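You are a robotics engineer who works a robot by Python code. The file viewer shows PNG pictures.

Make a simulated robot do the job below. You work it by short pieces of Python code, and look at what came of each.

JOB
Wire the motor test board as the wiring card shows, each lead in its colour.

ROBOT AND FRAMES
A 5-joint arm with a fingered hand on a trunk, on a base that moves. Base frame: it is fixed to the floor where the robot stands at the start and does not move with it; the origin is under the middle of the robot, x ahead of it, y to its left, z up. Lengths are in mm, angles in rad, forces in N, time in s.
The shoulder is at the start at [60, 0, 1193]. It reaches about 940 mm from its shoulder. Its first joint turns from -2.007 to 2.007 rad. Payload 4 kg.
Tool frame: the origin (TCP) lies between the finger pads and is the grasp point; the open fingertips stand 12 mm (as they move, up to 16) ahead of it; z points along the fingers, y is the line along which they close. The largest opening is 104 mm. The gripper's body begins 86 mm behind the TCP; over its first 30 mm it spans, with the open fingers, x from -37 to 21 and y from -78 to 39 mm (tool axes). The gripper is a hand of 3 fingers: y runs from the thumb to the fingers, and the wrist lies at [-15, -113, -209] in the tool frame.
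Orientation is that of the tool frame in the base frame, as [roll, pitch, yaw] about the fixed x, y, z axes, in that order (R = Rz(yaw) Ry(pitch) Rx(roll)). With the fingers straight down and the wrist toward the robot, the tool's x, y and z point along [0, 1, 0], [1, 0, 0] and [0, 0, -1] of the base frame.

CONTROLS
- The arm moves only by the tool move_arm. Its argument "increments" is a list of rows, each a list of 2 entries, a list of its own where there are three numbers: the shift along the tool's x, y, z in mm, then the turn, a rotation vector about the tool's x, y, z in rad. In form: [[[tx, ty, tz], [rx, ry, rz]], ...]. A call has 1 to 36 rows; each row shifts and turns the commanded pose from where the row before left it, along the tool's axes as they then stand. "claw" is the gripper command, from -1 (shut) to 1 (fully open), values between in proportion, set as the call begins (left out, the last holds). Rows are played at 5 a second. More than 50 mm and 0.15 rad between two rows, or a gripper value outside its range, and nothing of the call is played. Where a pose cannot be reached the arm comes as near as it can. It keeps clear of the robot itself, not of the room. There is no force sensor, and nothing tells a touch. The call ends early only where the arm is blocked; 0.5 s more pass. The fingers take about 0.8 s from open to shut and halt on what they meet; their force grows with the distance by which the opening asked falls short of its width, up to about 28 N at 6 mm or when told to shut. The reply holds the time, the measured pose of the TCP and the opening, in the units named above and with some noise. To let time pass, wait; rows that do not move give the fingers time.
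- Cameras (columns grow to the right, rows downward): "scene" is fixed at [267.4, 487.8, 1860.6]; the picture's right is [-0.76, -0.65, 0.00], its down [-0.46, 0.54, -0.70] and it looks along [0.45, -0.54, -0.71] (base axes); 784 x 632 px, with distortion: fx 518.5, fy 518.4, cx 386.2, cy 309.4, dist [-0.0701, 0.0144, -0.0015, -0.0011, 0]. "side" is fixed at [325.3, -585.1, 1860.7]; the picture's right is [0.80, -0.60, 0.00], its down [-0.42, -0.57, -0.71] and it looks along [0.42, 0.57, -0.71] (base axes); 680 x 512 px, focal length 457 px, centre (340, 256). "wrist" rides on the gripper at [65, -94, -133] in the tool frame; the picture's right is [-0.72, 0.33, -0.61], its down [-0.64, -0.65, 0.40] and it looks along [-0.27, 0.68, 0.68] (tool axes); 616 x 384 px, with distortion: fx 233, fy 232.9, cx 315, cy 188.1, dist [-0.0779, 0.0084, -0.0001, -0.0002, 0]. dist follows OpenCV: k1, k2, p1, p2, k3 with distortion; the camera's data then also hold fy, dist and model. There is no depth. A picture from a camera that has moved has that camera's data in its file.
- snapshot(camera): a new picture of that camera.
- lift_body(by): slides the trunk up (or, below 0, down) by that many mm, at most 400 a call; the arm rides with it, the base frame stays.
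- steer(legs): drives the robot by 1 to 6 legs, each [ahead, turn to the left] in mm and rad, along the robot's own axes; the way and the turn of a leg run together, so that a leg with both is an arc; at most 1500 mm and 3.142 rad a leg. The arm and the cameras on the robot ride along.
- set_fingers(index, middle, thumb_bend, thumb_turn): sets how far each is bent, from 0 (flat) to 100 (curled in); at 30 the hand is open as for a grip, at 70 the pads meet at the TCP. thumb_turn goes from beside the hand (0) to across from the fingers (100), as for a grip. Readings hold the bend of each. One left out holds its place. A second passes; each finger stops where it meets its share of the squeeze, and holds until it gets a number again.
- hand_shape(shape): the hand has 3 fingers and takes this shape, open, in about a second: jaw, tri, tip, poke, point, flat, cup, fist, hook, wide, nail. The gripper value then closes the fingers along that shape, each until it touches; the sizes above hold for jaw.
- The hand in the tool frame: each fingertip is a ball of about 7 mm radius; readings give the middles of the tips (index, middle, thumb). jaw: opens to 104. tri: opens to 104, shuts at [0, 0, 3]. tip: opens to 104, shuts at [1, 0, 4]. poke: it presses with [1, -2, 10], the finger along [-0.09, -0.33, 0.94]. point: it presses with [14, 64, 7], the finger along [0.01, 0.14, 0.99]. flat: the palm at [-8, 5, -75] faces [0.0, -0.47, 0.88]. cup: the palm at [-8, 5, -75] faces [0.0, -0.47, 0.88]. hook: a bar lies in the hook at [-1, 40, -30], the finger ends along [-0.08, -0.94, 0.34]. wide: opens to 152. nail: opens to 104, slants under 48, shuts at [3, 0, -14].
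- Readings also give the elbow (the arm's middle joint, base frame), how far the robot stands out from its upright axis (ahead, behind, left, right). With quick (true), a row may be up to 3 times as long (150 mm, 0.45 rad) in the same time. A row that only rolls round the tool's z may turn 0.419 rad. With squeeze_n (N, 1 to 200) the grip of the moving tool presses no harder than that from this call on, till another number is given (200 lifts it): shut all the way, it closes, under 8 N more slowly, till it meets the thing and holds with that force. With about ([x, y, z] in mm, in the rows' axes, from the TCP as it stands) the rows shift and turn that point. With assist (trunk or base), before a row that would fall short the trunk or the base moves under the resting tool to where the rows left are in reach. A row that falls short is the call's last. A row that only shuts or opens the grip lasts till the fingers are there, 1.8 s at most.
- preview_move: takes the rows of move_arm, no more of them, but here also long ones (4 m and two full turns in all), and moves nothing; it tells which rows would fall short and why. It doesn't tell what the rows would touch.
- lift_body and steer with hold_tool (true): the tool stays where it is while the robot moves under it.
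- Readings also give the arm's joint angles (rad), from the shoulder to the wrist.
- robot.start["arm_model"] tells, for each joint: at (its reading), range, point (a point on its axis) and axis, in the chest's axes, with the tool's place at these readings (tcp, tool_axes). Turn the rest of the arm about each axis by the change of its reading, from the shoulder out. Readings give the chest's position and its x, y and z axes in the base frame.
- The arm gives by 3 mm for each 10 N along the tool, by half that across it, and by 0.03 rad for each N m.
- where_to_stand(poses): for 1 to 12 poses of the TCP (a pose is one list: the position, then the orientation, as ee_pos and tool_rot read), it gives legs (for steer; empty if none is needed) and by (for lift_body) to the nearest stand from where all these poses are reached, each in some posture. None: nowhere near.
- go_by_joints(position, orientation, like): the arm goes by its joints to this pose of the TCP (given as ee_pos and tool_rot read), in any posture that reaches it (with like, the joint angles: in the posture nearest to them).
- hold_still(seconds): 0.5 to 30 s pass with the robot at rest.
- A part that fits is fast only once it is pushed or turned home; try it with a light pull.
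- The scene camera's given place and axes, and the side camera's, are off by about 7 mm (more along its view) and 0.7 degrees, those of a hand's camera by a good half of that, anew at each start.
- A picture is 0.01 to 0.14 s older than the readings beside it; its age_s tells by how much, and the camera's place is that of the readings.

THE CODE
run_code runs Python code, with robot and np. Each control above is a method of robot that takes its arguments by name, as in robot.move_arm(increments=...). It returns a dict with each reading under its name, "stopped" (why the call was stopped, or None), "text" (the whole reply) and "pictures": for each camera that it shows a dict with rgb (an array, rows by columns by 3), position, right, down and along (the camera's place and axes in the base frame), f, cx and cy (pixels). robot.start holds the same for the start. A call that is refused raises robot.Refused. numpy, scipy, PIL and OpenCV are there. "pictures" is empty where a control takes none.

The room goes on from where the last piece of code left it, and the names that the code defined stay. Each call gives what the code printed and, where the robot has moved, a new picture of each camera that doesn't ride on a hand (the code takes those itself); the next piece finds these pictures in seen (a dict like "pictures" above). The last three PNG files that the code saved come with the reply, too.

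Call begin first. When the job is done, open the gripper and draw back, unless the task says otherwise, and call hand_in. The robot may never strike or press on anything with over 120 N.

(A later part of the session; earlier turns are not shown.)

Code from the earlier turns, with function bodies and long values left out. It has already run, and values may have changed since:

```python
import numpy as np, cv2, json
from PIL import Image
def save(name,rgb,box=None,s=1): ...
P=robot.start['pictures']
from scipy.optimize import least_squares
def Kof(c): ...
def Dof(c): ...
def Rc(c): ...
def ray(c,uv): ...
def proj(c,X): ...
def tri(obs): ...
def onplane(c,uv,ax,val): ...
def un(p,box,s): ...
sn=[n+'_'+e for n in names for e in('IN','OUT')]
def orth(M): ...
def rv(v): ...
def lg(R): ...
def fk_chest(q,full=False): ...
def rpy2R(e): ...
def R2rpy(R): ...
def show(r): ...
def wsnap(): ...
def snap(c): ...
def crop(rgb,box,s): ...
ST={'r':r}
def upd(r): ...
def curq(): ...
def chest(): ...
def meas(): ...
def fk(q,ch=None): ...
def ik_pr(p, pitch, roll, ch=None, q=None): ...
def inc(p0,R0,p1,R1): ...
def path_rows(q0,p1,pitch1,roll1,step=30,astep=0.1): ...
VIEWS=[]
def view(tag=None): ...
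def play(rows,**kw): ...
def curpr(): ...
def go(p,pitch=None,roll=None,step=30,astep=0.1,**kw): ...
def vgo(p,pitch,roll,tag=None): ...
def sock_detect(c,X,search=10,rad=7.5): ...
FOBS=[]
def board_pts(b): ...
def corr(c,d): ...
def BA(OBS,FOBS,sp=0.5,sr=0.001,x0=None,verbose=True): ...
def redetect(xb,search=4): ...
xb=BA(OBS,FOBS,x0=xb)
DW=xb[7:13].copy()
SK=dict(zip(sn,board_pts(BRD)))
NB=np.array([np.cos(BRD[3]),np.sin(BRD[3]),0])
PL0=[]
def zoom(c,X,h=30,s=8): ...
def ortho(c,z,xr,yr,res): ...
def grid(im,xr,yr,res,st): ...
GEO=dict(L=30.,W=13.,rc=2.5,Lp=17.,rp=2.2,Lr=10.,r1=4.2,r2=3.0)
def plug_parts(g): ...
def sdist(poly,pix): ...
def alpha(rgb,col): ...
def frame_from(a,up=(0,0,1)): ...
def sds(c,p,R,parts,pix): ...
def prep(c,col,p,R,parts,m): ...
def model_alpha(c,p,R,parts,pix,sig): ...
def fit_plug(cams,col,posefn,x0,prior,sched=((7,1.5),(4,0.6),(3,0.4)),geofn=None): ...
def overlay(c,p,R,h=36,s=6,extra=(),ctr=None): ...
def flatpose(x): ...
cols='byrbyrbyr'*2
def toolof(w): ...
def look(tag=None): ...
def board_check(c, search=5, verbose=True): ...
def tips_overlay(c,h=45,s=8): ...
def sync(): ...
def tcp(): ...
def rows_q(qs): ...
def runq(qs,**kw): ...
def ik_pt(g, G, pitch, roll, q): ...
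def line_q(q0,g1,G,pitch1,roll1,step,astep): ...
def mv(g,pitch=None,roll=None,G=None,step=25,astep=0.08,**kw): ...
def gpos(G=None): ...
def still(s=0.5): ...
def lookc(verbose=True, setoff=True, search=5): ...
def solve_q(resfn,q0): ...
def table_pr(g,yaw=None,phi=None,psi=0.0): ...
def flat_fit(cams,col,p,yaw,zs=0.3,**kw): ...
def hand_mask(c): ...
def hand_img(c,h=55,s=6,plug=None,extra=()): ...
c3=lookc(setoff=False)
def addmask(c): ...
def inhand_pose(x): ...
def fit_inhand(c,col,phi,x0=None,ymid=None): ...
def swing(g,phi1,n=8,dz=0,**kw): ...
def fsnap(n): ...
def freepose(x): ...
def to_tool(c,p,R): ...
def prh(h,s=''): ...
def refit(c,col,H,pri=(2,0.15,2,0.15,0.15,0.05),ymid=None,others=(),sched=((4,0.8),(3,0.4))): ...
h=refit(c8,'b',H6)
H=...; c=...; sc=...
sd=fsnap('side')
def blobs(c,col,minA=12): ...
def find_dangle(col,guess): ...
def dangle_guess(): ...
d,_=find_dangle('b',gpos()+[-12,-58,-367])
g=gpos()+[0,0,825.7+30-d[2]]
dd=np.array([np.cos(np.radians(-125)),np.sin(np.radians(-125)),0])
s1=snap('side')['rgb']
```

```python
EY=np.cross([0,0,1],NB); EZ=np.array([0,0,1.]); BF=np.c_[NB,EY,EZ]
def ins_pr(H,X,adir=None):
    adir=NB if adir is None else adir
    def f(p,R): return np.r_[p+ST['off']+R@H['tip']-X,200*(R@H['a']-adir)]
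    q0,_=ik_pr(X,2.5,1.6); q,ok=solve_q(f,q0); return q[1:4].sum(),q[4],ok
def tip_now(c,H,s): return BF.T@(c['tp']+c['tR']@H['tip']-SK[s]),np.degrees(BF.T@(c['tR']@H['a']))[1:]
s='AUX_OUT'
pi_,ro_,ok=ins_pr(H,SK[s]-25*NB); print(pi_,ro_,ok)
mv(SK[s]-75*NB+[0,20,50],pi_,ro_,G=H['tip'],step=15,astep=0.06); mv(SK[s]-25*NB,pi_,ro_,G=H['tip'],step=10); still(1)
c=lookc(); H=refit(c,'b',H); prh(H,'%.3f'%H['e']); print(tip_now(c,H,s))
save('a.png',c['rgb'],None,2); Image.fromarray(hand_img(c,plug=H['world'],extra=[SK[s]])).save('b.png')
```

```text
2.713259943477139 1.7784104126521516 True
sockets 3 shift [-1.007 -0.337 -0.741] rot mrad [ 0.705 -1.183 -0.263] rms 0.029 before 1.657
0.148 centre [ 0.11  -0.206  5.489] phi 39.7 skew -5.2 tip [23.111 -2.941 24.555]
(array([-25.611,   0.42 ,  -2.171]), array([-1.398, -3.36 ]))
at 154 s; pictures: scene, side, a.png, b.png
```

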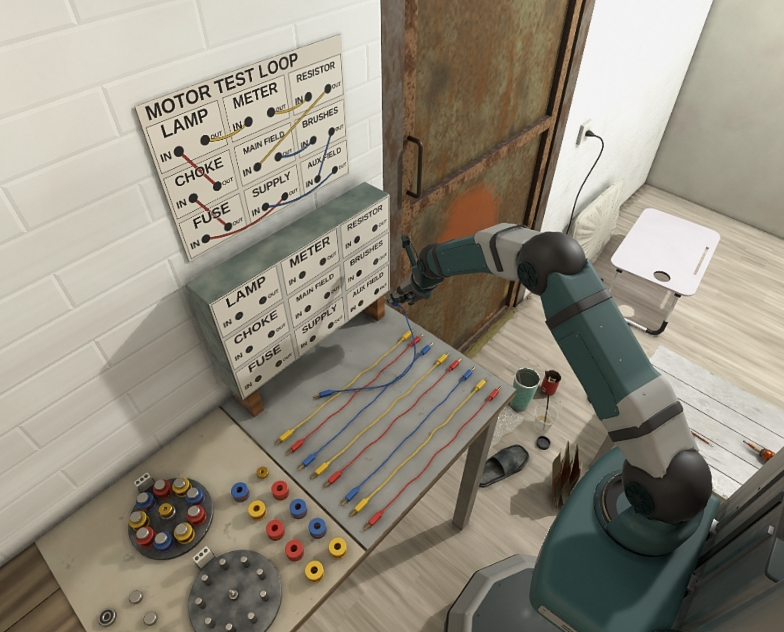

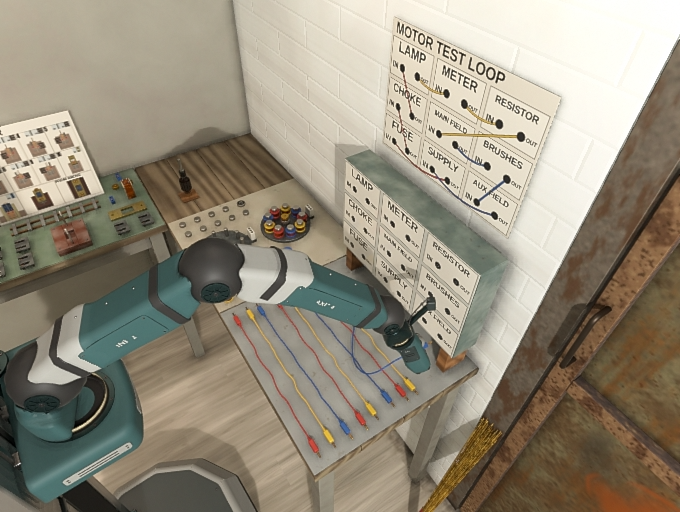

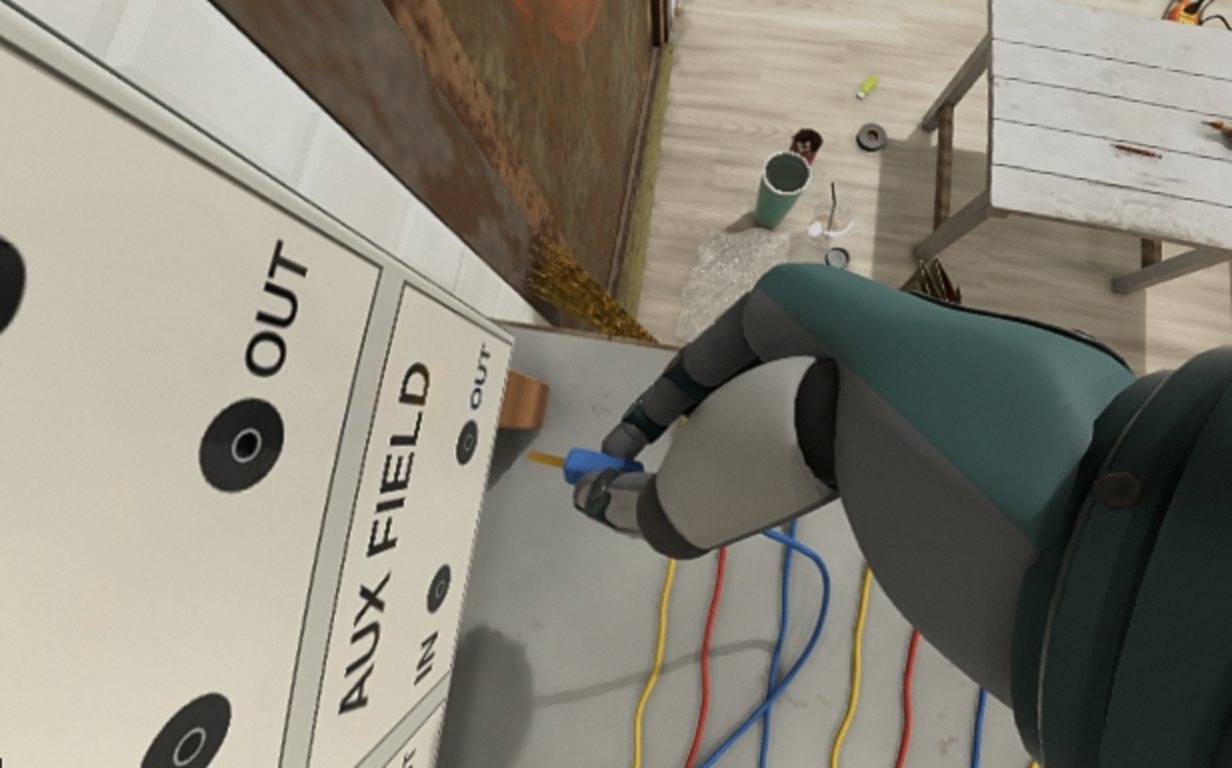

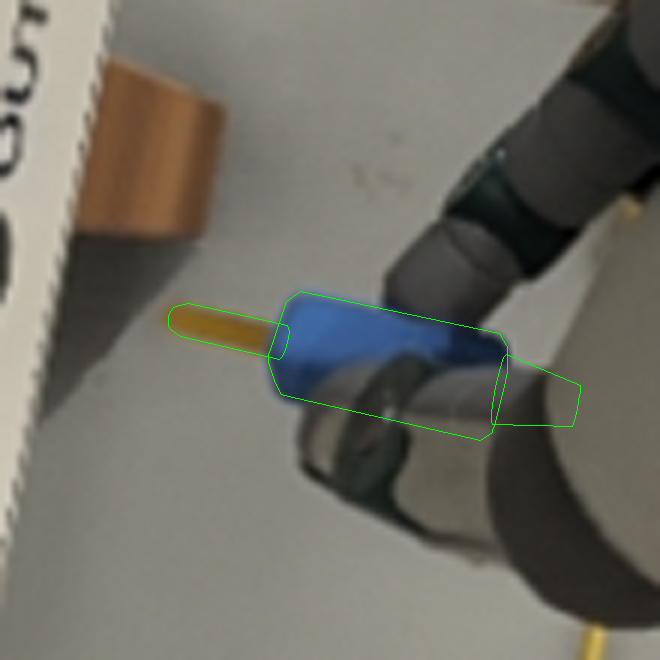

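```python
_sd0=sock_detect
def sock_detect(c,X,search=10,rad=8.5):
    b=_sd0(c,X,search,rad)
    if b is None: return None
    ring=np.array([X+rad*(EY*np.cos(t)+EZ*np.sin(t)) for t in np.linspace(0,2*np.pi,40,endpoint=False)])
    el=cv2.fitEllipse(proj(c,ring).astype(np.float32)); bias=np.array(el[0])-proj(c,X)
    return b[0],b[1]-bias,b[2]
ALLV=VIEWS
keep=[];last=None
for i,w in enumerate(ALLV):
    if last is None or np.linalg.norm(w['position']-last)>8: keep.append(i); last=w['position']
VIEWS=[ALLV[i] for i in keep]; print(keep)
OBS=redetect(xb); print(len(OBS))
xb2=BA(OBS,FOBS,sp=0.6,sr=0.001,x0=xb)
VIEWS=ALLV
```

```text
[0, 1, 2, 3, 4, 5, 6, 7, 8, 23, 24, 25, 27, 30, 31, 36]
120
rms px 0.04957049976813565 0.043214135645786675
board [ 917.449  -42.707 1045.349   -0.062   57.519  159.844   99.944] [0.775 0.295 0.559 0.001 0.073 0.178 0.114]
wrist [ 2.98  -0.121  1.495] [-0.091 -7.176  0.625] [0.469 0.328 0.641 0.001 0.001 0.   ]
scene [-6.39   1.228 -0.947 -0.006  0.006  0.015] side [-0.049 -1.278 -5.216 -0.007  0.01  -0.01 ]
[[ 0.113  0.039  0.011 -0.09   0.591 -0.738]
 [-0.117  0.141 -0.456  0.136  0.141 -0.563]
 [ 0.714 -0.395  0.4    0.122  1.164 -0.244]
 [-0.223  0.478  0.011  0.727 -0.774 -0.705]
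 [ 0.102  0.068 -0.272 -0.118 -0.441  0.838]
 [ 0.191  0.665 -0.044 -0.9   -0.372  1.038]
 [ 0.841 -0.237  0.545 -0.302  0.4   -0.098]
 [-0.697 -0.836 -0.448  0.805 -0.79  -0.107]
 [-0.286 -0.502  0.108  0.39  -0.489  0.595]
 [ 0.533  0.304  0.013 -0.142  0.23   0.12 ]
 [ 0.331  0.477 -0.003 -0.169  0.122  0.12 ]
 [-0.139  0.417  0.235 -0.176 -0.094  0.055]
 [-0.841 -0.278 -0.148  0.17  -0.242 -0.427]
 [-0.768 -0.195  0.121 -0.014 -0.64   0.102]
 [-0.215 -0.072 -0.014 -0.441  0.819  0.191]
 [ 0.488 -0.117 -0.017  0.017  0.361 -0.08 ]]
at 154 s; pictures: none, as the robot has not moved
```

```python
_bp=board_pts
def board_pts(b): return _bp(np.r_[b[:4],57.6,160,100])+1e-9*np.sum(b[4:7])
VIEWS=[ALLV[i] for i in keep]
def BA2(x0):
    nv=len(VIEWS)
    def res(x):
        B=_bp(np.r_[x[:4],57.6,160,100]); dw=x[4:10]; df={'scene':x[10:16],'side':x[16:22]}; dv=x[22:].reshape(nv,6); out=[]
        for i in range(nv):
            ob=[o for o in OBS if o[0]==i]
            if ob: out.append(((proj(corr(corr(VIEWS[i],dw),dv[i]),B[[o[1] for o in ob]])-np.array([o[2] for o in ob]))/0.07).ravel())
        for cn in df:
            ob=[o for o in FOBS if o[0]==cn]
            out.append(((proj(corr(P[cn],df[cn]),B[[o[1] for o in ob]])-np.array([o[2] for o in ob]))/0.07).ravel())
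        out+= [dw/np.r_[[4]*3,[.008]*3],df['scene']/np.r_[[8]*3,[.012]*3],df['side']/np.r_[[8]*3,[.012]*3],(dv/np.r_[[0.5]*3,[0.0008]*3]).ravel()]
        return np.concatenate(out)
    s=least_squares(res,np.r_[x0[:4],x0[7:]],x_scale='jac',loss='soft_l1',f_scale=2)
    sd_=np.sqrt(np.diag(np.linalg.inv(s.jac.T@s.jac))); print(s.x[:4],sd_[:4],s.x[4:7],s.x[7:10]*1000,sd_[4:7],np.sqrt(np.mean(s.fun[:2*len(OBS)]**2))*.07); return s.x
x3=BA2(xb2); VIEWS=ALLV
def ball_px(c,uv0,rpx):
    g=c['rgb'].astype(np.float32).mean(2); from scipy.ndimage import map_coordinates
    pts=[]
    for t in np.radians(np.arange(70,235,8)):
        d=np.array([np.cos(t),np.sin(t)]); rr=np.linspace(rpx-3.5,rpx+3.5,57); P_=uv0+rr[:,None]*d
        v=map_coordinates(g,[P_[:,1],P_[:,0]],order=3); gr=np.gradient(v); k=np.argmax(gr)
        if gr[k]*8>10: pts.append(P_[k])
    pts=np.array(pts)
    if len(pts)<10: return None
    s=least_squares(lambda x: np.linalg.norm(pts-x[:2],axis=1)-x[2],np.r_[uv0,rpx],loss='soft_l1',f_scale=0.2); return s.x,len(pts)
for i in [0,1,2,3,4,5,6,7,8,23]:
    w=ALLV[i]; tp,tR=toolof(w); X=tp+tR@np.array(w['r']['fingertips'][0]); out=[]
    c_=corr(w,DW); b=ball_px(c_,proj(c_,X),8.6)
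    if b: print(i,b[0][2].round(2),b[1],'old',b[0][:2]-proj(c_,X),'new',b[0][:2]-proj(corr(w,x3[4:10]),X))
```

```text
[ 917.825  -42.74  1045.152   -0.062] [0.455 0.251 0.423 0.001] [ 2.796 -0.21   1.643] [-0.222 -7.104  0.74 ] [0.344 0.237 0.503] 0.045949598122947966
0 8.91 21 old [1.887 0.576] new [ 0.081 -0.092]
1 9.38 21 old [2.253 0.04 ] new [ 0.447 -0.627]
2 8.83 19 old [1.877 0.526] new [ 0.072 -0.142]
3 8.86 21 old [1.886 0.582] new [ 0.08  -0.085]
4 8.87 21 old [1.9   0.606] new [ 0.094 -0.061]
5 8.9 21 old [1.837 0.563] new [ 0.031 -0.105]
6 9.01 21 old [1.997 0.592] new [ 0.191 -0.076]
7 8.67 21 old [0.577 0.514] new [-1.27  -0.203]
8 8.66 21 old [0.705 0.437] new [-1.142 -0.279]
23 8.68 21 old [0.624 0.451] new [-1.223 -0.265]
at 154 s; pictures: none, as the robot has not moved
```

```python
DW=x3[4:10].copy(); DF={'scene':x3[10:16].copy(),'side':x3[16:22].copy()}; BRD=np.r_[x3[:4],57.6,160,100]
SK=dict(zip(sn,_bp(BRD))); NB=np.array([np.cos(BRD[3]),np.sin(BRD[3]),0]); EY=np.cross([0,0,1],NB); BF=np.c_[NB,EY,EZ]
PC={k:corr(P[k],DF[k]) for k in DF}
dv=x3[22:].reshape(-1,6); CV=[corr(corr(ALLV[i],DW),dv[k]) for k,i in enumerate(keep)]
for j,vs in [(8,[0,6]),(7,[0,6]),(6,[0,6]),(4,[0,5,6]),(2,[0,3,5,6]),(1,[0,3,5,6]),(12,[1,2]),(11,[1,2])]:
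    x,e,sd_=fit_plug([CV[i] for i in vs],cols[j],flatpose,np.r_[PL0[j],1.5 if j<9 else -1.62],[5,5,5,0.3]); print(j,x,round(e,3),sd_[2].round(2))
def recal(i):
    w=ALLV[i]; c=corr(w,DW); c['tp'],c['tR']=toolof(w); return c
c3n=recal(c3['idx']); TH_REF=proj(c3n,c3n['tp']+c3n['tR']@np.array([0.2,-13.7,3.0]))
c=lookc(); H=refit(c,'b',H,sched=((5,1.2),(4,0.8),(3,0.4))); prh(H,'%.3f'%H['e']); print(tip_now(c,H,s))
```

```text
8 [561.056 186.893 829.938   1.508] 0.074 0.56
7 [600.495 184.151 831.051   1.508] 0.104 0.55
6 [632.2   177.866 828.83    1.536] 0.097 0.52
4 [720.615 177.249 829.539   1.507] 0.108 0.19
2 [803.486 170.855 829.313   1.528] 0.076 0.22
1 [840.408 169.6   829.418   1.505] 0.108 0.27
12 [ 746.476 -234.241  829.006   -1.594] 0.147 0.47
11 [ 785.379 -242.478  828.449   -1.617] 0.12 0.62
sockets 3 shift [-0.524 -0.315  0.036] rot mrad [-0.047  0.008 -0.181] rms 0.006 before 0.703
0.149 centre [ 1.424 -0.144  6.254] phi 41.3 skew -4.0 tip [23.921 -2.212 25.992]
(array([-26.247,   0.3  ,  -0.712]), array([-1.389, -5.466]))
at 154 s; pictures: none, as the robot has not moved
```

```python
from scipy.ndimage import map_coordinates, gaussian_filter
BC=BRD[:3].copy(); RES=0.5
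by_=np.arange(236,-236.01,-RES); bz_=np.arange(165,-131.01,-RES)
GY,GZ=np.meshgrid(by_,bz_); GW=BC+GY[...,None]*EY+GZ[...,None]*EZ
HAND=np.zeros((384,616),np.uint8)
cv2.fillPoly(HAND,[np.array([(616,160),(560,172),(530,158),(400,124),(378,132),(300,198),(290,225),(272,250),(280,280),(345,300),(420,262),(440,330),(500,384),(616,384)])],1)
def fproj(c,X):
    q=(X-c['position'])@Rc(c); z=q[...,2]; x=q[...,0]/z;y=q[...,1]/z; r2=x*x+y*y; k=Dof(c)
    f=1+k[0]*r2+k[1]*r2*r2; K=Kof(c)
    u=K[0,0]*(x*f+2*k[2]*x*y+k[3]*(r2+2*x*x))+K[0,2]; v=K[1,1]*(y*f+k[2]*(r2+2*y*y)+2*k[3]*x*y)+K[1,2]
    return u,v,(z>20)&(r2<4)
def gray(c): return c['rgb'].astype(np.float32).mean(2)
acc=np.zeros(GY.shape);wsum=np.zeros(GY.shape)
for k,c_ in enumerate(CV):
    if keep[k] in (30,31): continue
    u,v,ok=fproj(c_,GW); ok&=(u>2)&(u<613)&(v>2)&(v<381); u=np.where(ok,u,0).astype(np.float32); v=np.where(ok,v,0).astype(np.float32)
    ok&=cv2.remap(HAND,u,v,cv2.INTER_NEAREST)==0
    g_=cv2.remap(gray(c_),u,v,cv2.INTER_CUBIC); bgv=cv2.GaussianBlur(cv2.morphologyEx(np.where(ok,g_,0).astype(np.float32),cv2.MORPH_CLOSE,np.ones((45,45))),(0,0),1)
    uy,uz=np.gradient(u);vy,vz=np.gradient(v); J=np.stack([np.stack([uy,uz],-1),np.stack([vy,vz],-1)],-2); sv=np.linalg.svd(J,compute_uv=False)[...,1]
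    ok=cv2.erode(ok.astype(np.uint8),np.ones((7,7)))>0
    wgt=np.where(ok,np.clip(sv,0,1.2)**8,0); acc+=wgt*g_/np.maximum(bgv,20); wsum+=wgt
ORTH=np.where(wsum>0,acc/np.maximum(wsum,1e-30),1).astype(np.float32)
Image.fromarray(np.clip(ORTH*230,0,255).astype(np.uint8)).save('a.png')
```

```text
at 154 s; pictures: a.png
```

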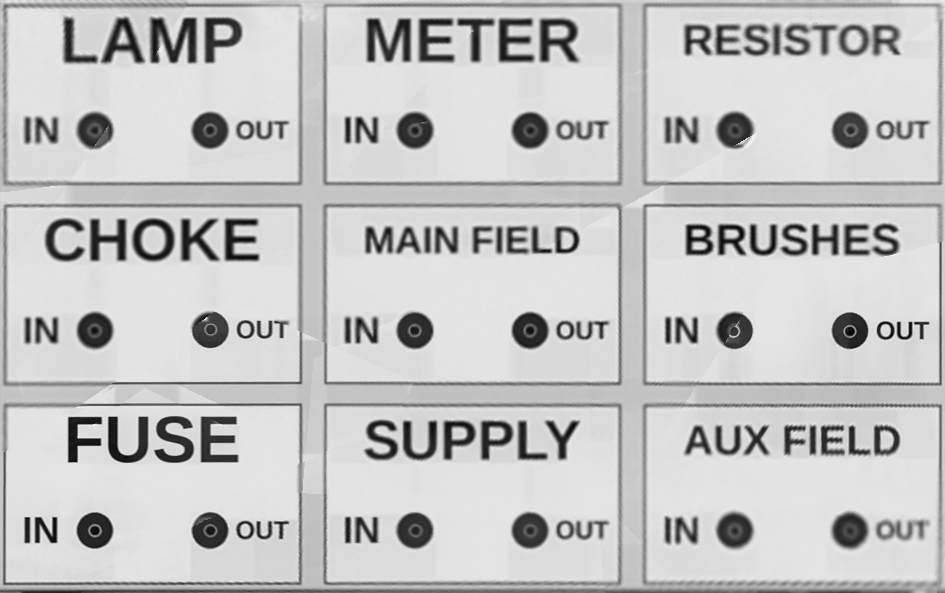

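```python
OB1=cv2.GaussianBlur(ORTH,(0,0),1.0); OB2=cv2.GaussianBlur(ORTH,(0,0),3.5)
near=cv2.dilate((np.hypot(*np.gradient(OB1))>0.03).astype(np.uint8),np.ones((7,7)))>0
near[:4]=0;near[-8:]=0;near[:,:3]=0;near[:,-3:]=0
sub=np.zeros_like(near);sub[::2,::2]=1; IDX=np.nonzero(near&sub); BX=GW[IDX]
def board_dense(c,verbose=True,pp=1.0,pr=0.0012):
    g_=gray(c); f=c['rgb'].astype(np.float32)+10; n=f/f.sum(-1,keepdims=True)
    col=np.linalg.norm(n-[.35,.338,.312],axis=-1)>0.06
    bad=cv2.dilate((col|(HAND>0)).astype(np.uint8),np.ones((7,7)))
    bg=cv2.morphologyEx(cv2.GaussianBlur(g_,(0,0),1),cv2.MORPH_CLOSE,cv2.getStructuringElement(cv2.MORPH_RECT,(51,51))); I=g_/np.maximum(bg,30)
    u,v,ok=fproj(c,BX); ok&=(u>6)&(u<609)&(v>6)&(v<377); ok[ok]&=bad[v[ok].astype(int),u[ok].astype(int)]==0
    dist=np.linalg.norm(BX-c['position'],axis=1); ok&=dist<380
    if ok.sum()<400:
        if verbose: print('board not seen',ok.sum())
        return c,None
    sel=np.nonzero(ok)[0]; sel=sel[::max(1,len(sel)//7000)]; X=BX[sel]; d=np.zeros(6); sc_=np.r_[[pp]*3,[pr]*3]
    for sig,OB in((2.2,OB2),(0.6,OB1)):
        Ib=cv2.GaussianBlur(I,(0,0),sig); T=OB[IDX][sel]; gv,gu=np.gradient(Ib)
        for it in range(8):
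            u,v,_=fproj(corr(c,d),X); val=map_coordinates(Ib,[v,u],order=1,mode='nearest'); Gu=map_coordinates(gu,[v,u],order=1,mode='nearest');Gv=map_coordinates(gv,[v,u],order=1,mode='nearest')
            J=[]
            for i in range(6):
                e=np.zeros(6);e[i]=sc_[i]*0.05; u2,v2,_=fproj(corr(c,d+e),X); J.append((Gu*(u2-u)+Gv*(v2-v))/0.05)
            J=np.array(J+[T,np.ones(len(T))]).T; r_=val-T; w_=1/(1+(r_/0.15)**2); s2=0.25**2
            A=(J*w_[:,None]).T@J/s2+np.diag([1]*6+[1e-3]*2); b=-(J*w_[:,None]).T@r_/s2-np.r_[d/sc_,0,0]
            st=np.linalg.solve(A,b)[:6]; d=d+st*sc_
            if np.abs(st).max()<0.01: break
    c2=corr(c,d); sdv=np.sqrt(np.diag(np.linalg.inv(A)))[:6]*sc_
    if verbose: print('dense n',len(X),'shift',c2['position']-c['position'],'rot',Rc(c)@d[3:]*1000,'res %.3f'%np.median(np.abs(r_)),'sd',sdv[:3].round(2))
    if np.median(np.abs(r_))>0.12 or np.abs(d[:3]).max()>6: return c,None
    return c2,d
def lookc(verbose=True,setoff=True):
    c=look(); c2,d=board_dense(c,verbose)
    if d is not None:
        dR=Rc(c2)@Rc(c).T; c2['tR']=dR@c['tR']; c2['tp']=c2['position']+dR@(c['tp']-c['position'])
    c2['fix']=d is not None
    if setoff: ST['off']=c2['tp']-fk(ST['qc'])[0]
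    return c2
import time
t0=time.time(); c=lookc(); print(time.time()-t0); board_check(c); print(tip_now(c,H,s))
def tip_err(c,H,s): return tip_now(c,H,s)[0]
def nudge(dn,step=4,**kw):
    return mv(gpos()+BF@np.array(dn,float),step=step,**kw)
pi_,ro_,ok=ins_pr(H,SK[s]-12*NB); mv(SK[s]-12*NB,pi_,ro_,G=H['tip'],step=4); still()
c=lookc(); H=refit(c,'b',H); prh(H,'%.3f'%H['e']); print(tip_now(c,H,s))
nudge(np.array([-4,0,0])-tip_err(c,H,s)); still()
c=lookc(); print(tip_now(c,H,s))
def fixed_imgs(H,c,s,h=16,sc=15):
    W=(c['tp']+c['tR']@H['p'],c['tR']@H['R']); return [overlay(fsnap(n),*W,h=h,s=sc,extra=[SK[s]],ctr=SK[s]-10*NB) for n in('scene','side')]
def ins_img(c,H,s,h=40,sc=6):
    W=(c['tp']+c['tR']@H['p'],c['tR']@H['R']); return overlay(c,*W,h=h,s=sc,extra=[SK[s]],ctr=c['tp']+c['tR']@H['tip']-5*NB)
Image.fromarray(np.hstack([ins_img(c,H,s)]+fixed_imgs(H,c,s))).save('a.png')
```

```text
dense n 8377 shift [-0.487 -0.309 -0.105] rot [ 0.206 -0.44  -0.188] res 0.052 sd [0.1  0.08 0.08]
1.6290550231933594
sockets 3 shift [-0.146  0.004  0.179] rot mrad [-0.348  0.025 -0.115] rms 0.005 before 0.066
(array([-26.133,   0.358,  -0.825]), array([-1.388, -5.441]))
dense n 8393 shift [-0.142 -0.066  0.165] rot [-1.37  -0.033  0.144] res 0.050 sd [0.09 0.08 0.07]
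0.144 centre [ 1.632 -0.116  6.187] phi 39.0 skew -5.5 tip [24.836 -2.998 24.983]
(array([-12.48 ,  -0.911,   1.638]), array([-0.275,  2.791]))
dense n 7963 shift [0.469 0.284 0.602] rot [ 0.437 -0.415 -0.086] res 0.050 sd [0.08 0.07 0.07]
(array([-3.71 , -0.449,  0.216]), array([0.192, 2.67 ]))
at 157 s; pictures: scene, side, a.png
```

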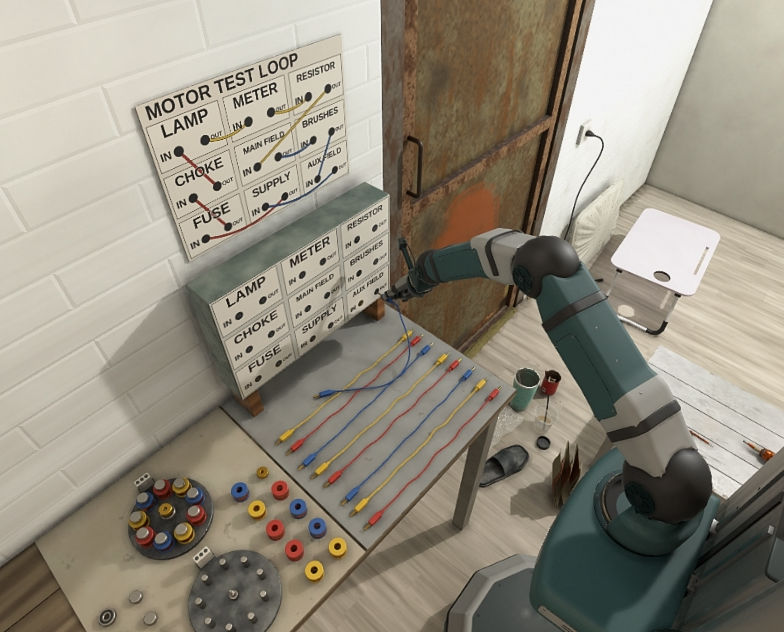

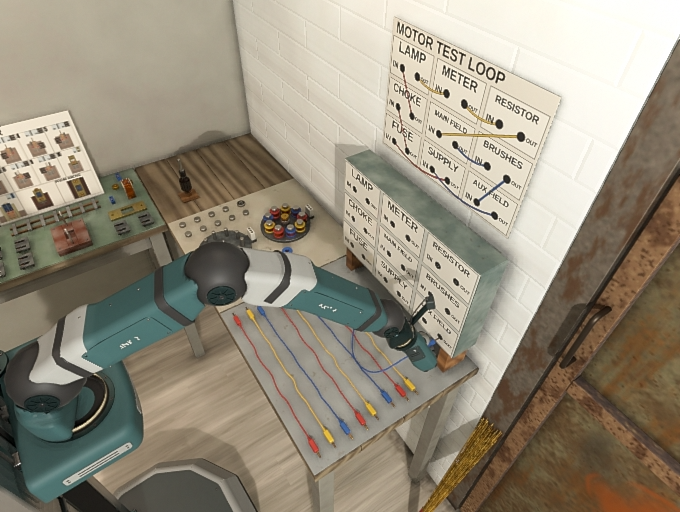

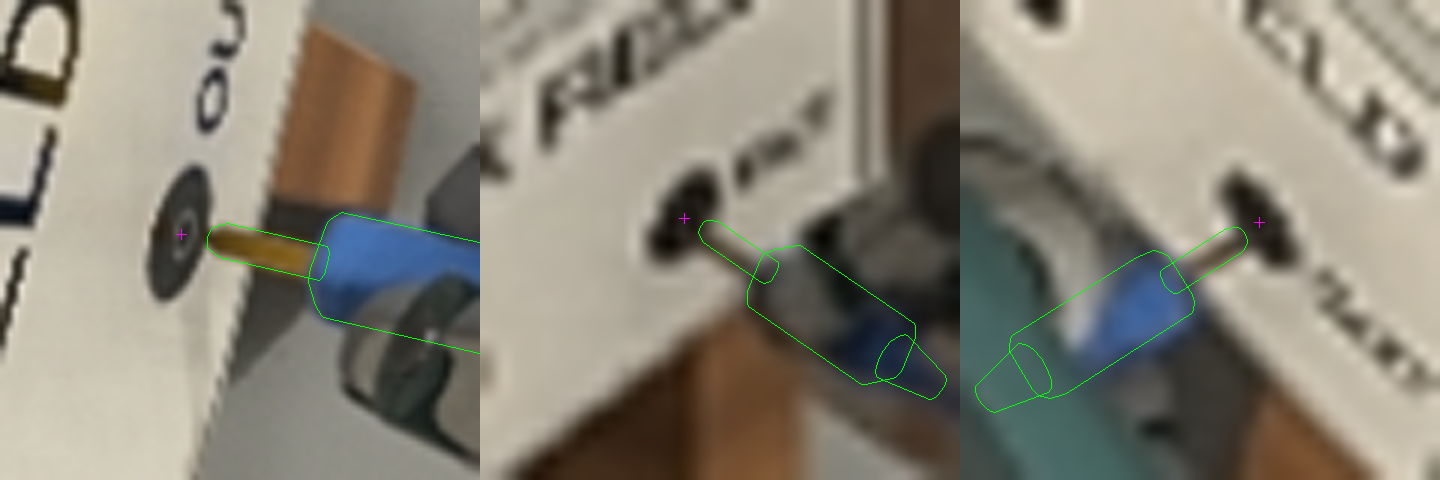

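```python
H0=H
nudge([9,0.3,0],step=2); still()
c=lookc(setoff=False); print(tip_now(c,H0,s),'commanded',BF.T@(gpos(H0['tip'])-SK[s]),ST['r']['fingertips'],ST['r']['width'])
Image.fromarray(np.hstack([ins_img(c,H0,s)]+fixed_imgs(H0,c,s))).save('a.png')
```

```text
dense n 7807 shift [-0.517 -0.099  0.436] rot [-0.154  0.405 -1.182] res 0.053 sd [0.08 0.06 0.05]
(array([4.818, 0.012, 0.007]), array([0.259, 2.707])) commanded [5.081 0.059 0.494] [[1.7, 9.9, 2.9], [-8.3, -2.4, -59.4], [-0.3, -10.5, 2.1]] 10.2
at 159 s; pictures: scene, side, a.png
```

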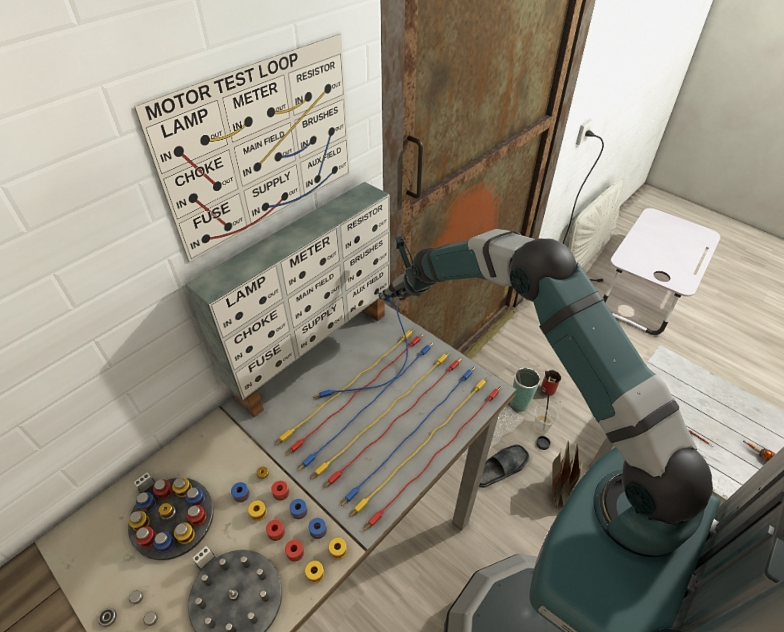

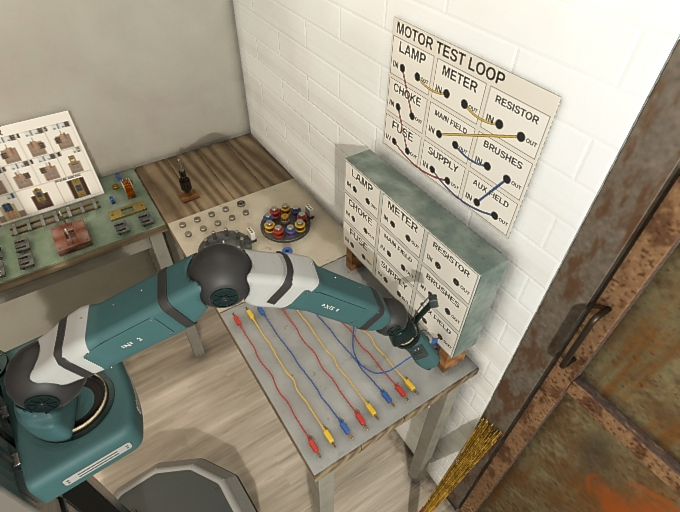

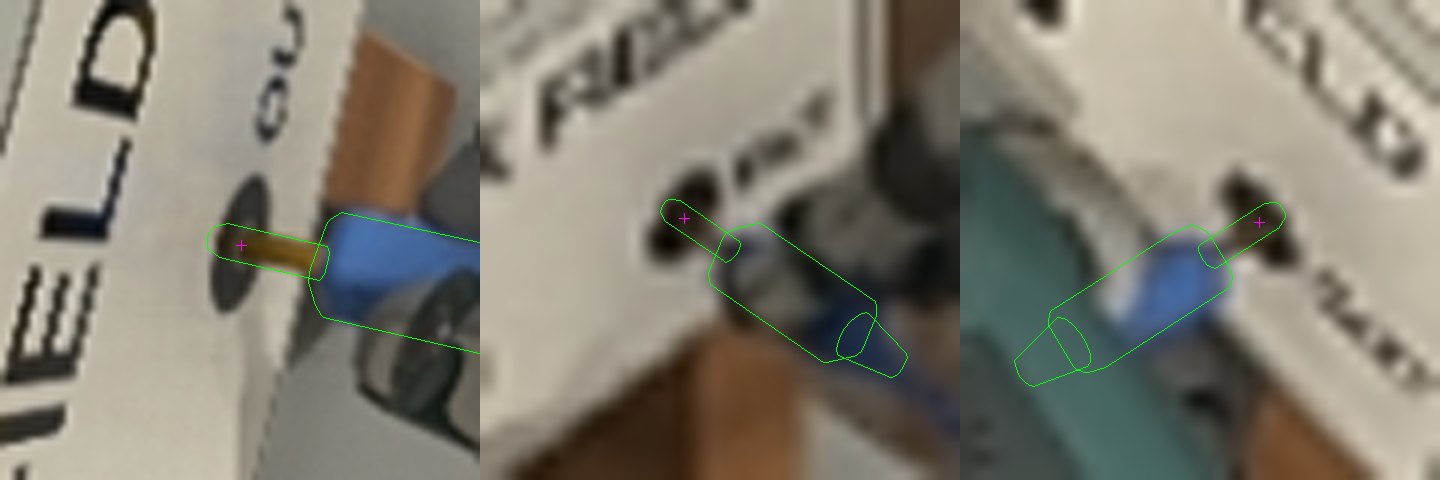

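```python
def seat_fit(c,col,s,d0,R0=None,free=True):
    # plug pose with its pin at the socket; returns depth of the pin tip, offsets and tilts
    addmask(c); m=c['mask'].copy()
    yy,xx=np.mgrid[0:384,0:616]; u0=proj(c,SK[s]); dr=u0-proj(c,SK[s]-10*NB); dr/=np.linalg.norm(dr)
    gap=max(GEO['Lp']-d0,0); 
    if gap>6: m|=((xx-u0[0])*dr[0]+(yy-u0[1])*dr[1])>-4
    else: m|=(((xx-u0[0])*dr[0]+(yy-u0[1])*dr[1])>-4)&(np.abs((xx-u0[0])*dr[1]-(yy-u0[1])*dr[0])<4.5)
    cc=dict(c,mask=m)
    if R0 is None: R0=BF
    roll=np.arctan2((BF.T@R0)[2,1],(BF.T@R0)[1,1])
    def pf(x):
        R=BF@rv([0,-x[3],x[2]])@rv([roll+x[4],0,0]); return SK[s]+EY*x[1]+R[:,0]*(x[0]-GEO['L']/2-GEO['Lp']),R
    x,e,sd_=fit_plug([cc],col,pf,[d0,0,0,0,0],[5,1.0,0.1,0.01,0.1],sched=((5,1.2),(3,0.4)))
    print('seat: depth %.1f side %.1f yaw %.1f pitch %.1f err %.3f'%(x[0],x[1],np.degrees(x[2]),np.degrees(x[3]),e)); return x,pf(x)
x,W=seat_fit(c,'b',s,3,c['tR']@H0['R']); i0=overlay(c,*W,h=40,s=6,extra=[SK[s]],ctr=SK[s]-12*NB)
nudge([5,0,0],step=1.5); still()
c=lookc(setoff=False); print(tip_now(c,H0,s),'commanded',BF.T@(gpos(H0['tip'])-SK[s]),ST['r']['fingertips'],ST['r']['width'])
x,W=seat_fit(c,'b',s,7,c['tR']@H0['R']); i1=overlay(c,*W,h=40,s=6,extra=[SK[s]],ctr=SK[s]-12*NB)
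Image.fromarray(np.hstack([i0,i1,zoom(c,SK[s]-12*NB,40,6)[0]])).save('a.png')
```

```text
seat: depth 3.4 side -0.3 yaw 0.7 pitch 0.1 err 0.150
dense n 8253 shift [ 0.072 -0.914 -0.186] rot [ 0.498 -0.206 -1.249] res 0.054 sd [0.08 0.06 0.05]
(array([6.673, 0.191, 0.902]), array([0.234, 2.63 ])) commanded [ 9.037 -0.445  2.197] [[0.3, 10.1, 2.9], [-7.7, -2.3, -59.5], [0.2, -8.8, 1.8]] 9.6
seat: depth 4.3 side -0.6 yaw -0.6 pitch 0.1 err 0.174
at 161 s; pictures: scene, side, a.png
```

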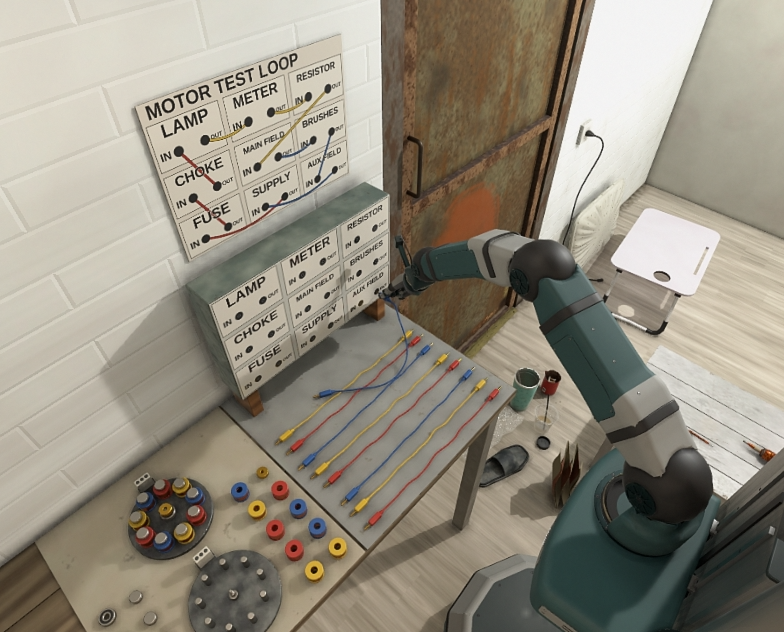

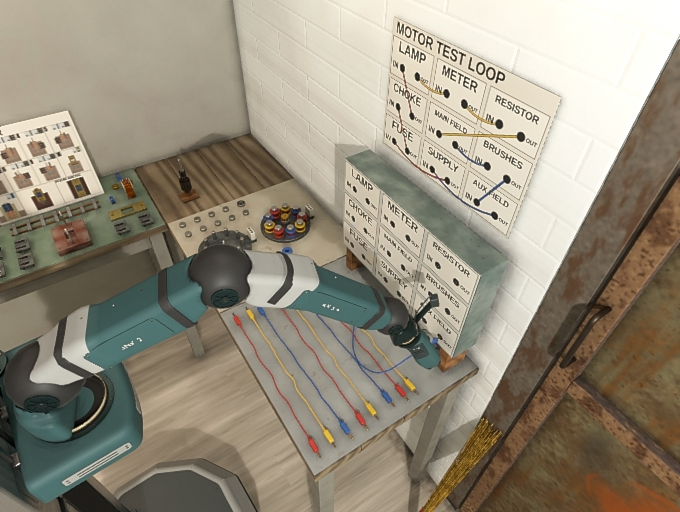

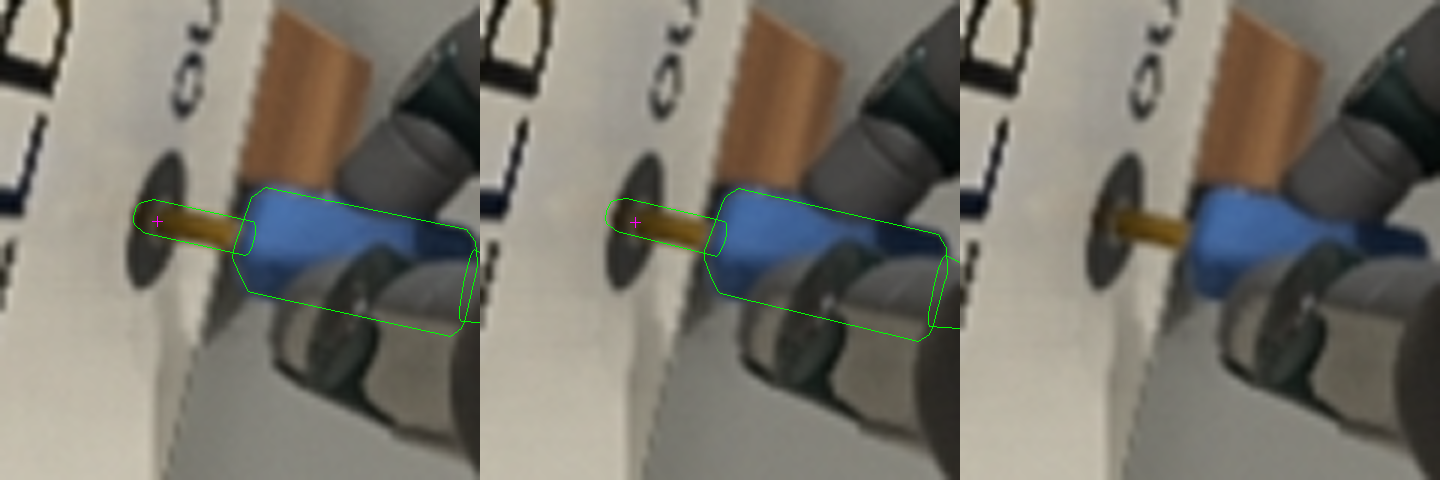

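```python
CH=[chest()]; CH[0]=(np.array([118.3,0.5,1192.9]),np.eye(3))
_p_before=gpos()
def chest(): return CH[0]
ST['off']=ST['off']+_p_before-gpos()
ims=[];d=4.3
for dn in [(0,0,1.5),(0,0,-3),(0,0,-1),(0,0,2.5)]:
    nudge(dn,step=1); still()
    c=lookc(False,setoff=False); print(dn,tip_now(c,H0,s)[0],ST['r']['fingertips'],ST['r']['width'])
    x,W=seat_fit(c,'b',s,d,c['tR']@H0['R']); d=x[0]; ims.append(zoom(c,SK[s]-12*NB,30,6)[0])
    if d>7: break
Image.fromarray(np.hstack(ims)).save('a.png')
```

```text
(0, 0, 1.5) [8.965 0.668 1.914] [[0.3, 10.1, 2.9], [-7.7, -2.3, -59.5], [1.3, -8.7, 1.5]] 9.1
seat: depth 7.1 side -0.3 yaw -0.9 pitch 0.0 err 0.164
at 162 s; pictures: scene, side, a.png
```

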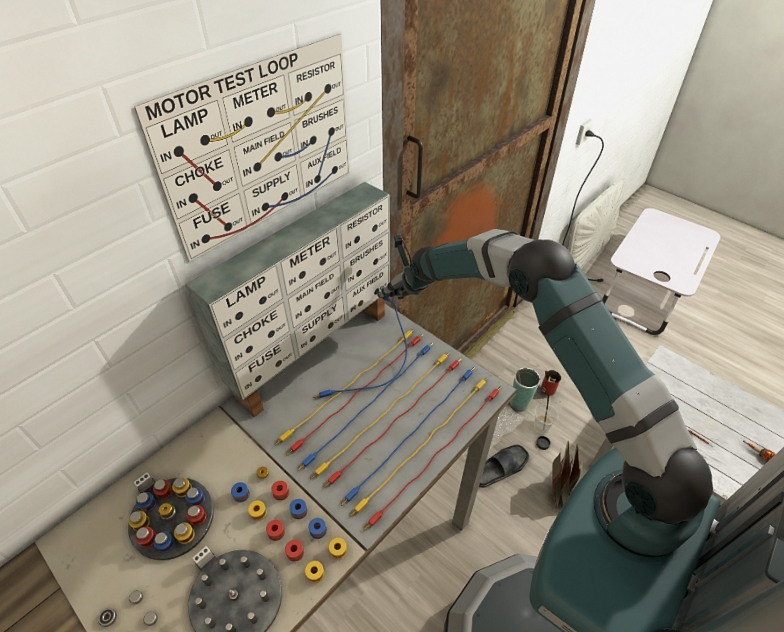

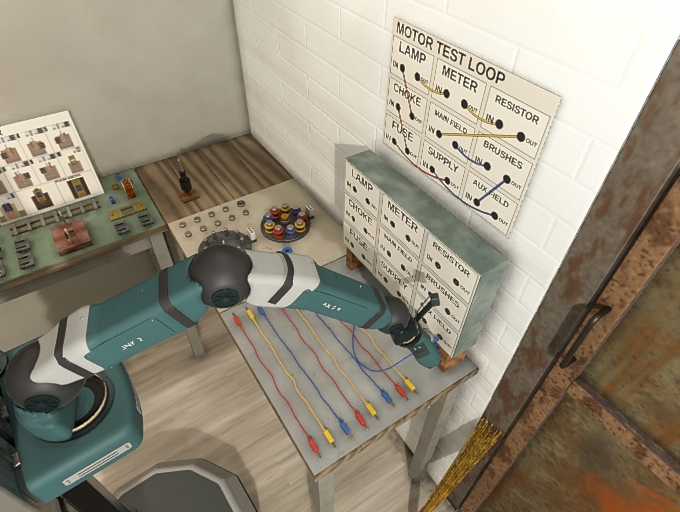

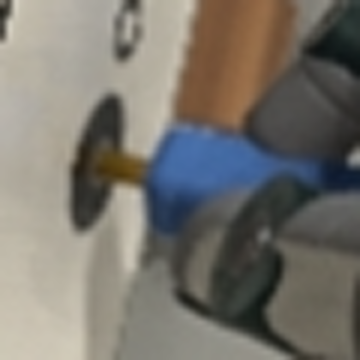

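```python
ims=[]
for k in range(4):
    nudge([3.5,0,0],step=1.2); still()
    c=lookc(False,setoff=False); print(tip_now(c,H0,s)[0],'cmd',BF.T@(gpos(H0['tip'])-SK[s]),ST['r']['fingertips'],ST['r']['width'])
    x,W=seat_fit(c,'b',s,d+2,c['tR']@H0['R']); dd_=x[0]-d; d=x[0]; ims.append(zoom(c,SK[s]-12*NB,30,6)[0])
    if d>15.3 or dd_<0.7: break
Image.fromarray(np.hstack(ims)).save('a.png')
```

```text
[10.745  0.808  1.977] cmd [12.536 -0.393  3.67 ] [[0.3, 10.1, 2.9], [-7.7, -2.3, -59.5], [1.3, -8.7, 1.5]] 9.2
seat: depth 8.5 side -0.2 yaw -0.8 pitch 0.0 err 0.162
[14.641  0.998  3.049] cmd [16.035 -0.348  3.67 ] [[0.3, 10.1, 2.9], [-7.7, -2.3, -59.5], [2.0, -8.7, 2.4]] 9.4
seat: depth 13.4 side -0.3 yaw -0.7 pitch -0.0 err 0.081
[16.814  1.272  2.35 ] cmd [19.534 -0.303  3.67 ] [[0.3, 10.1, 2.9], [-7.7, -2.3, -59.5], [2.0, -8.7, 2.4]] 9.4
seat: depth 16.1 side -0.2 yaw -1.0 pitch -0.0 err 0.115
at 166 s; pictures: scene, side, a.png
```

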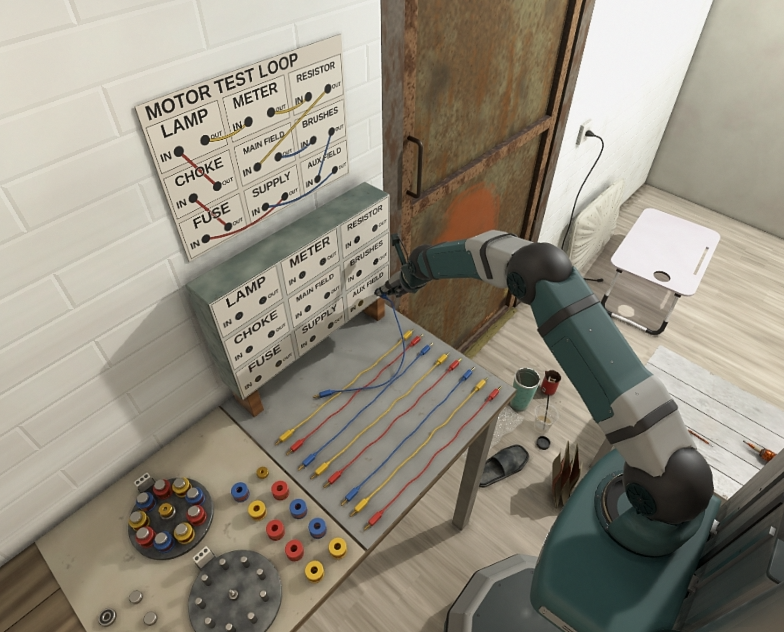

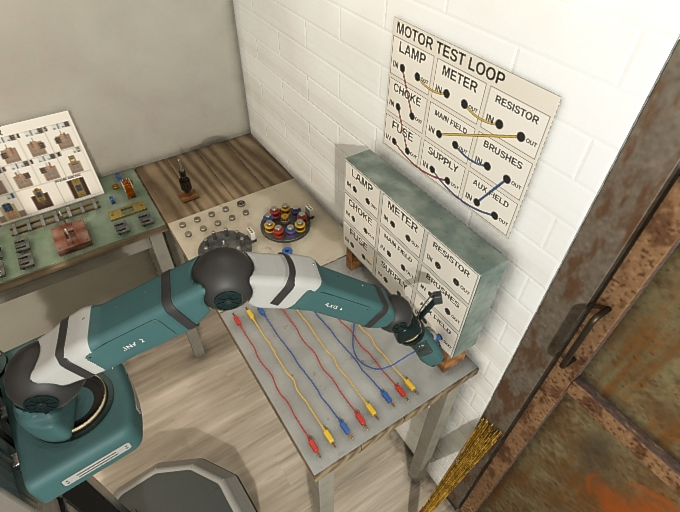

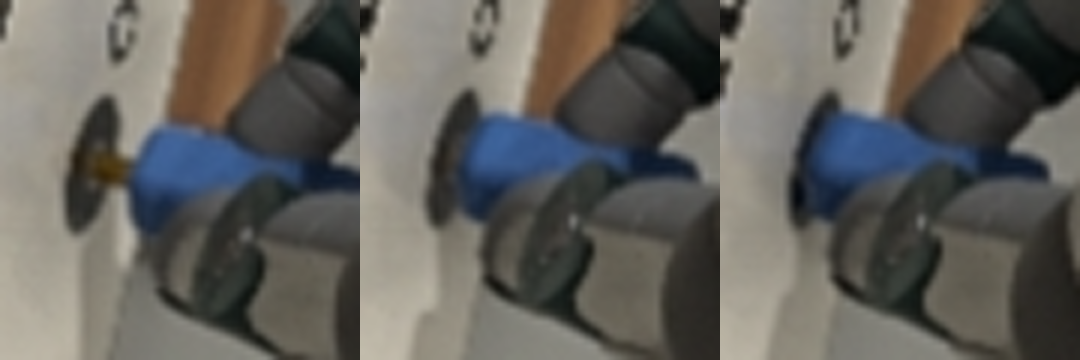

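```python
ims=[]
for dn in [(2.5,0,0),(-6,0,-1.5),(-2.5,0,0),(5,0,0)]:
    nudge(dn,step=1.2); still()
    c=lookc(False,setoff=False); print(dn,tip_now(c,H0,s)[0],'cmd',BF.T@(gpos(H0['tip'])-SK[s]),ST['r']['fingertips'],ST['r']['width'])
    x,W=seat_fit(c,'b',s,16,c['tR']@H0['R']); d=x[0]; ims.append(zoom(c,SK[s]-12*NB,30,6)[0])
Image.fromarray(np.hstack(ims)).save('a.png')
```

```text
(2.5, 0, 0) [17.349  0.91   2.495] cmd [22.033 -0.271  3.67 ] [[0.3, 10.1, 2.9], [-7.7, -2.3, -59.5], [1.5, -9.0, 1.8]] 9.5
seat: depth 15.6 side -0.4 yaw -0.5 pitch -0.0 err 0.086
(-6, 0, -1.5) [16.199  1.105  2.452] cmd [16.035 -0.348  2.17 ] [[0.3, 10.1, 2.9], [-7.7, -2.3, -59.5], [2.9, -9.2, 1.6]] 9.5
seat: depth 16.2 side -0.3 yaw -0.5 pitch -0.0 err 0.091
(-2.5, 0, 0) [15.123  1.393  2.094] cmd [13.536 -0.38   2.17 ] [[0.3, 10.1, 2.9], [-7.7, -2.3, -59.5], [3.3, -10.3, 1.7]] 9.5
seat: depth 15.6 side -0.2 yaw -1.0 pitch -0.0 err 0.090
(5, 0, 0) [16.7    1.272  2.024] cmd [18.534 -0.316  2.17 ] [[0.3, 10.1, 2.9], [-7.7, -2.3, -59.5], [2.0, -8.4, 2.3]] 9.6
seat: depth 15.4 side -0.2 yaw -1.2 pitch -0.0 err 0.085
at 172 s; pictures: scene, side, a.png
```

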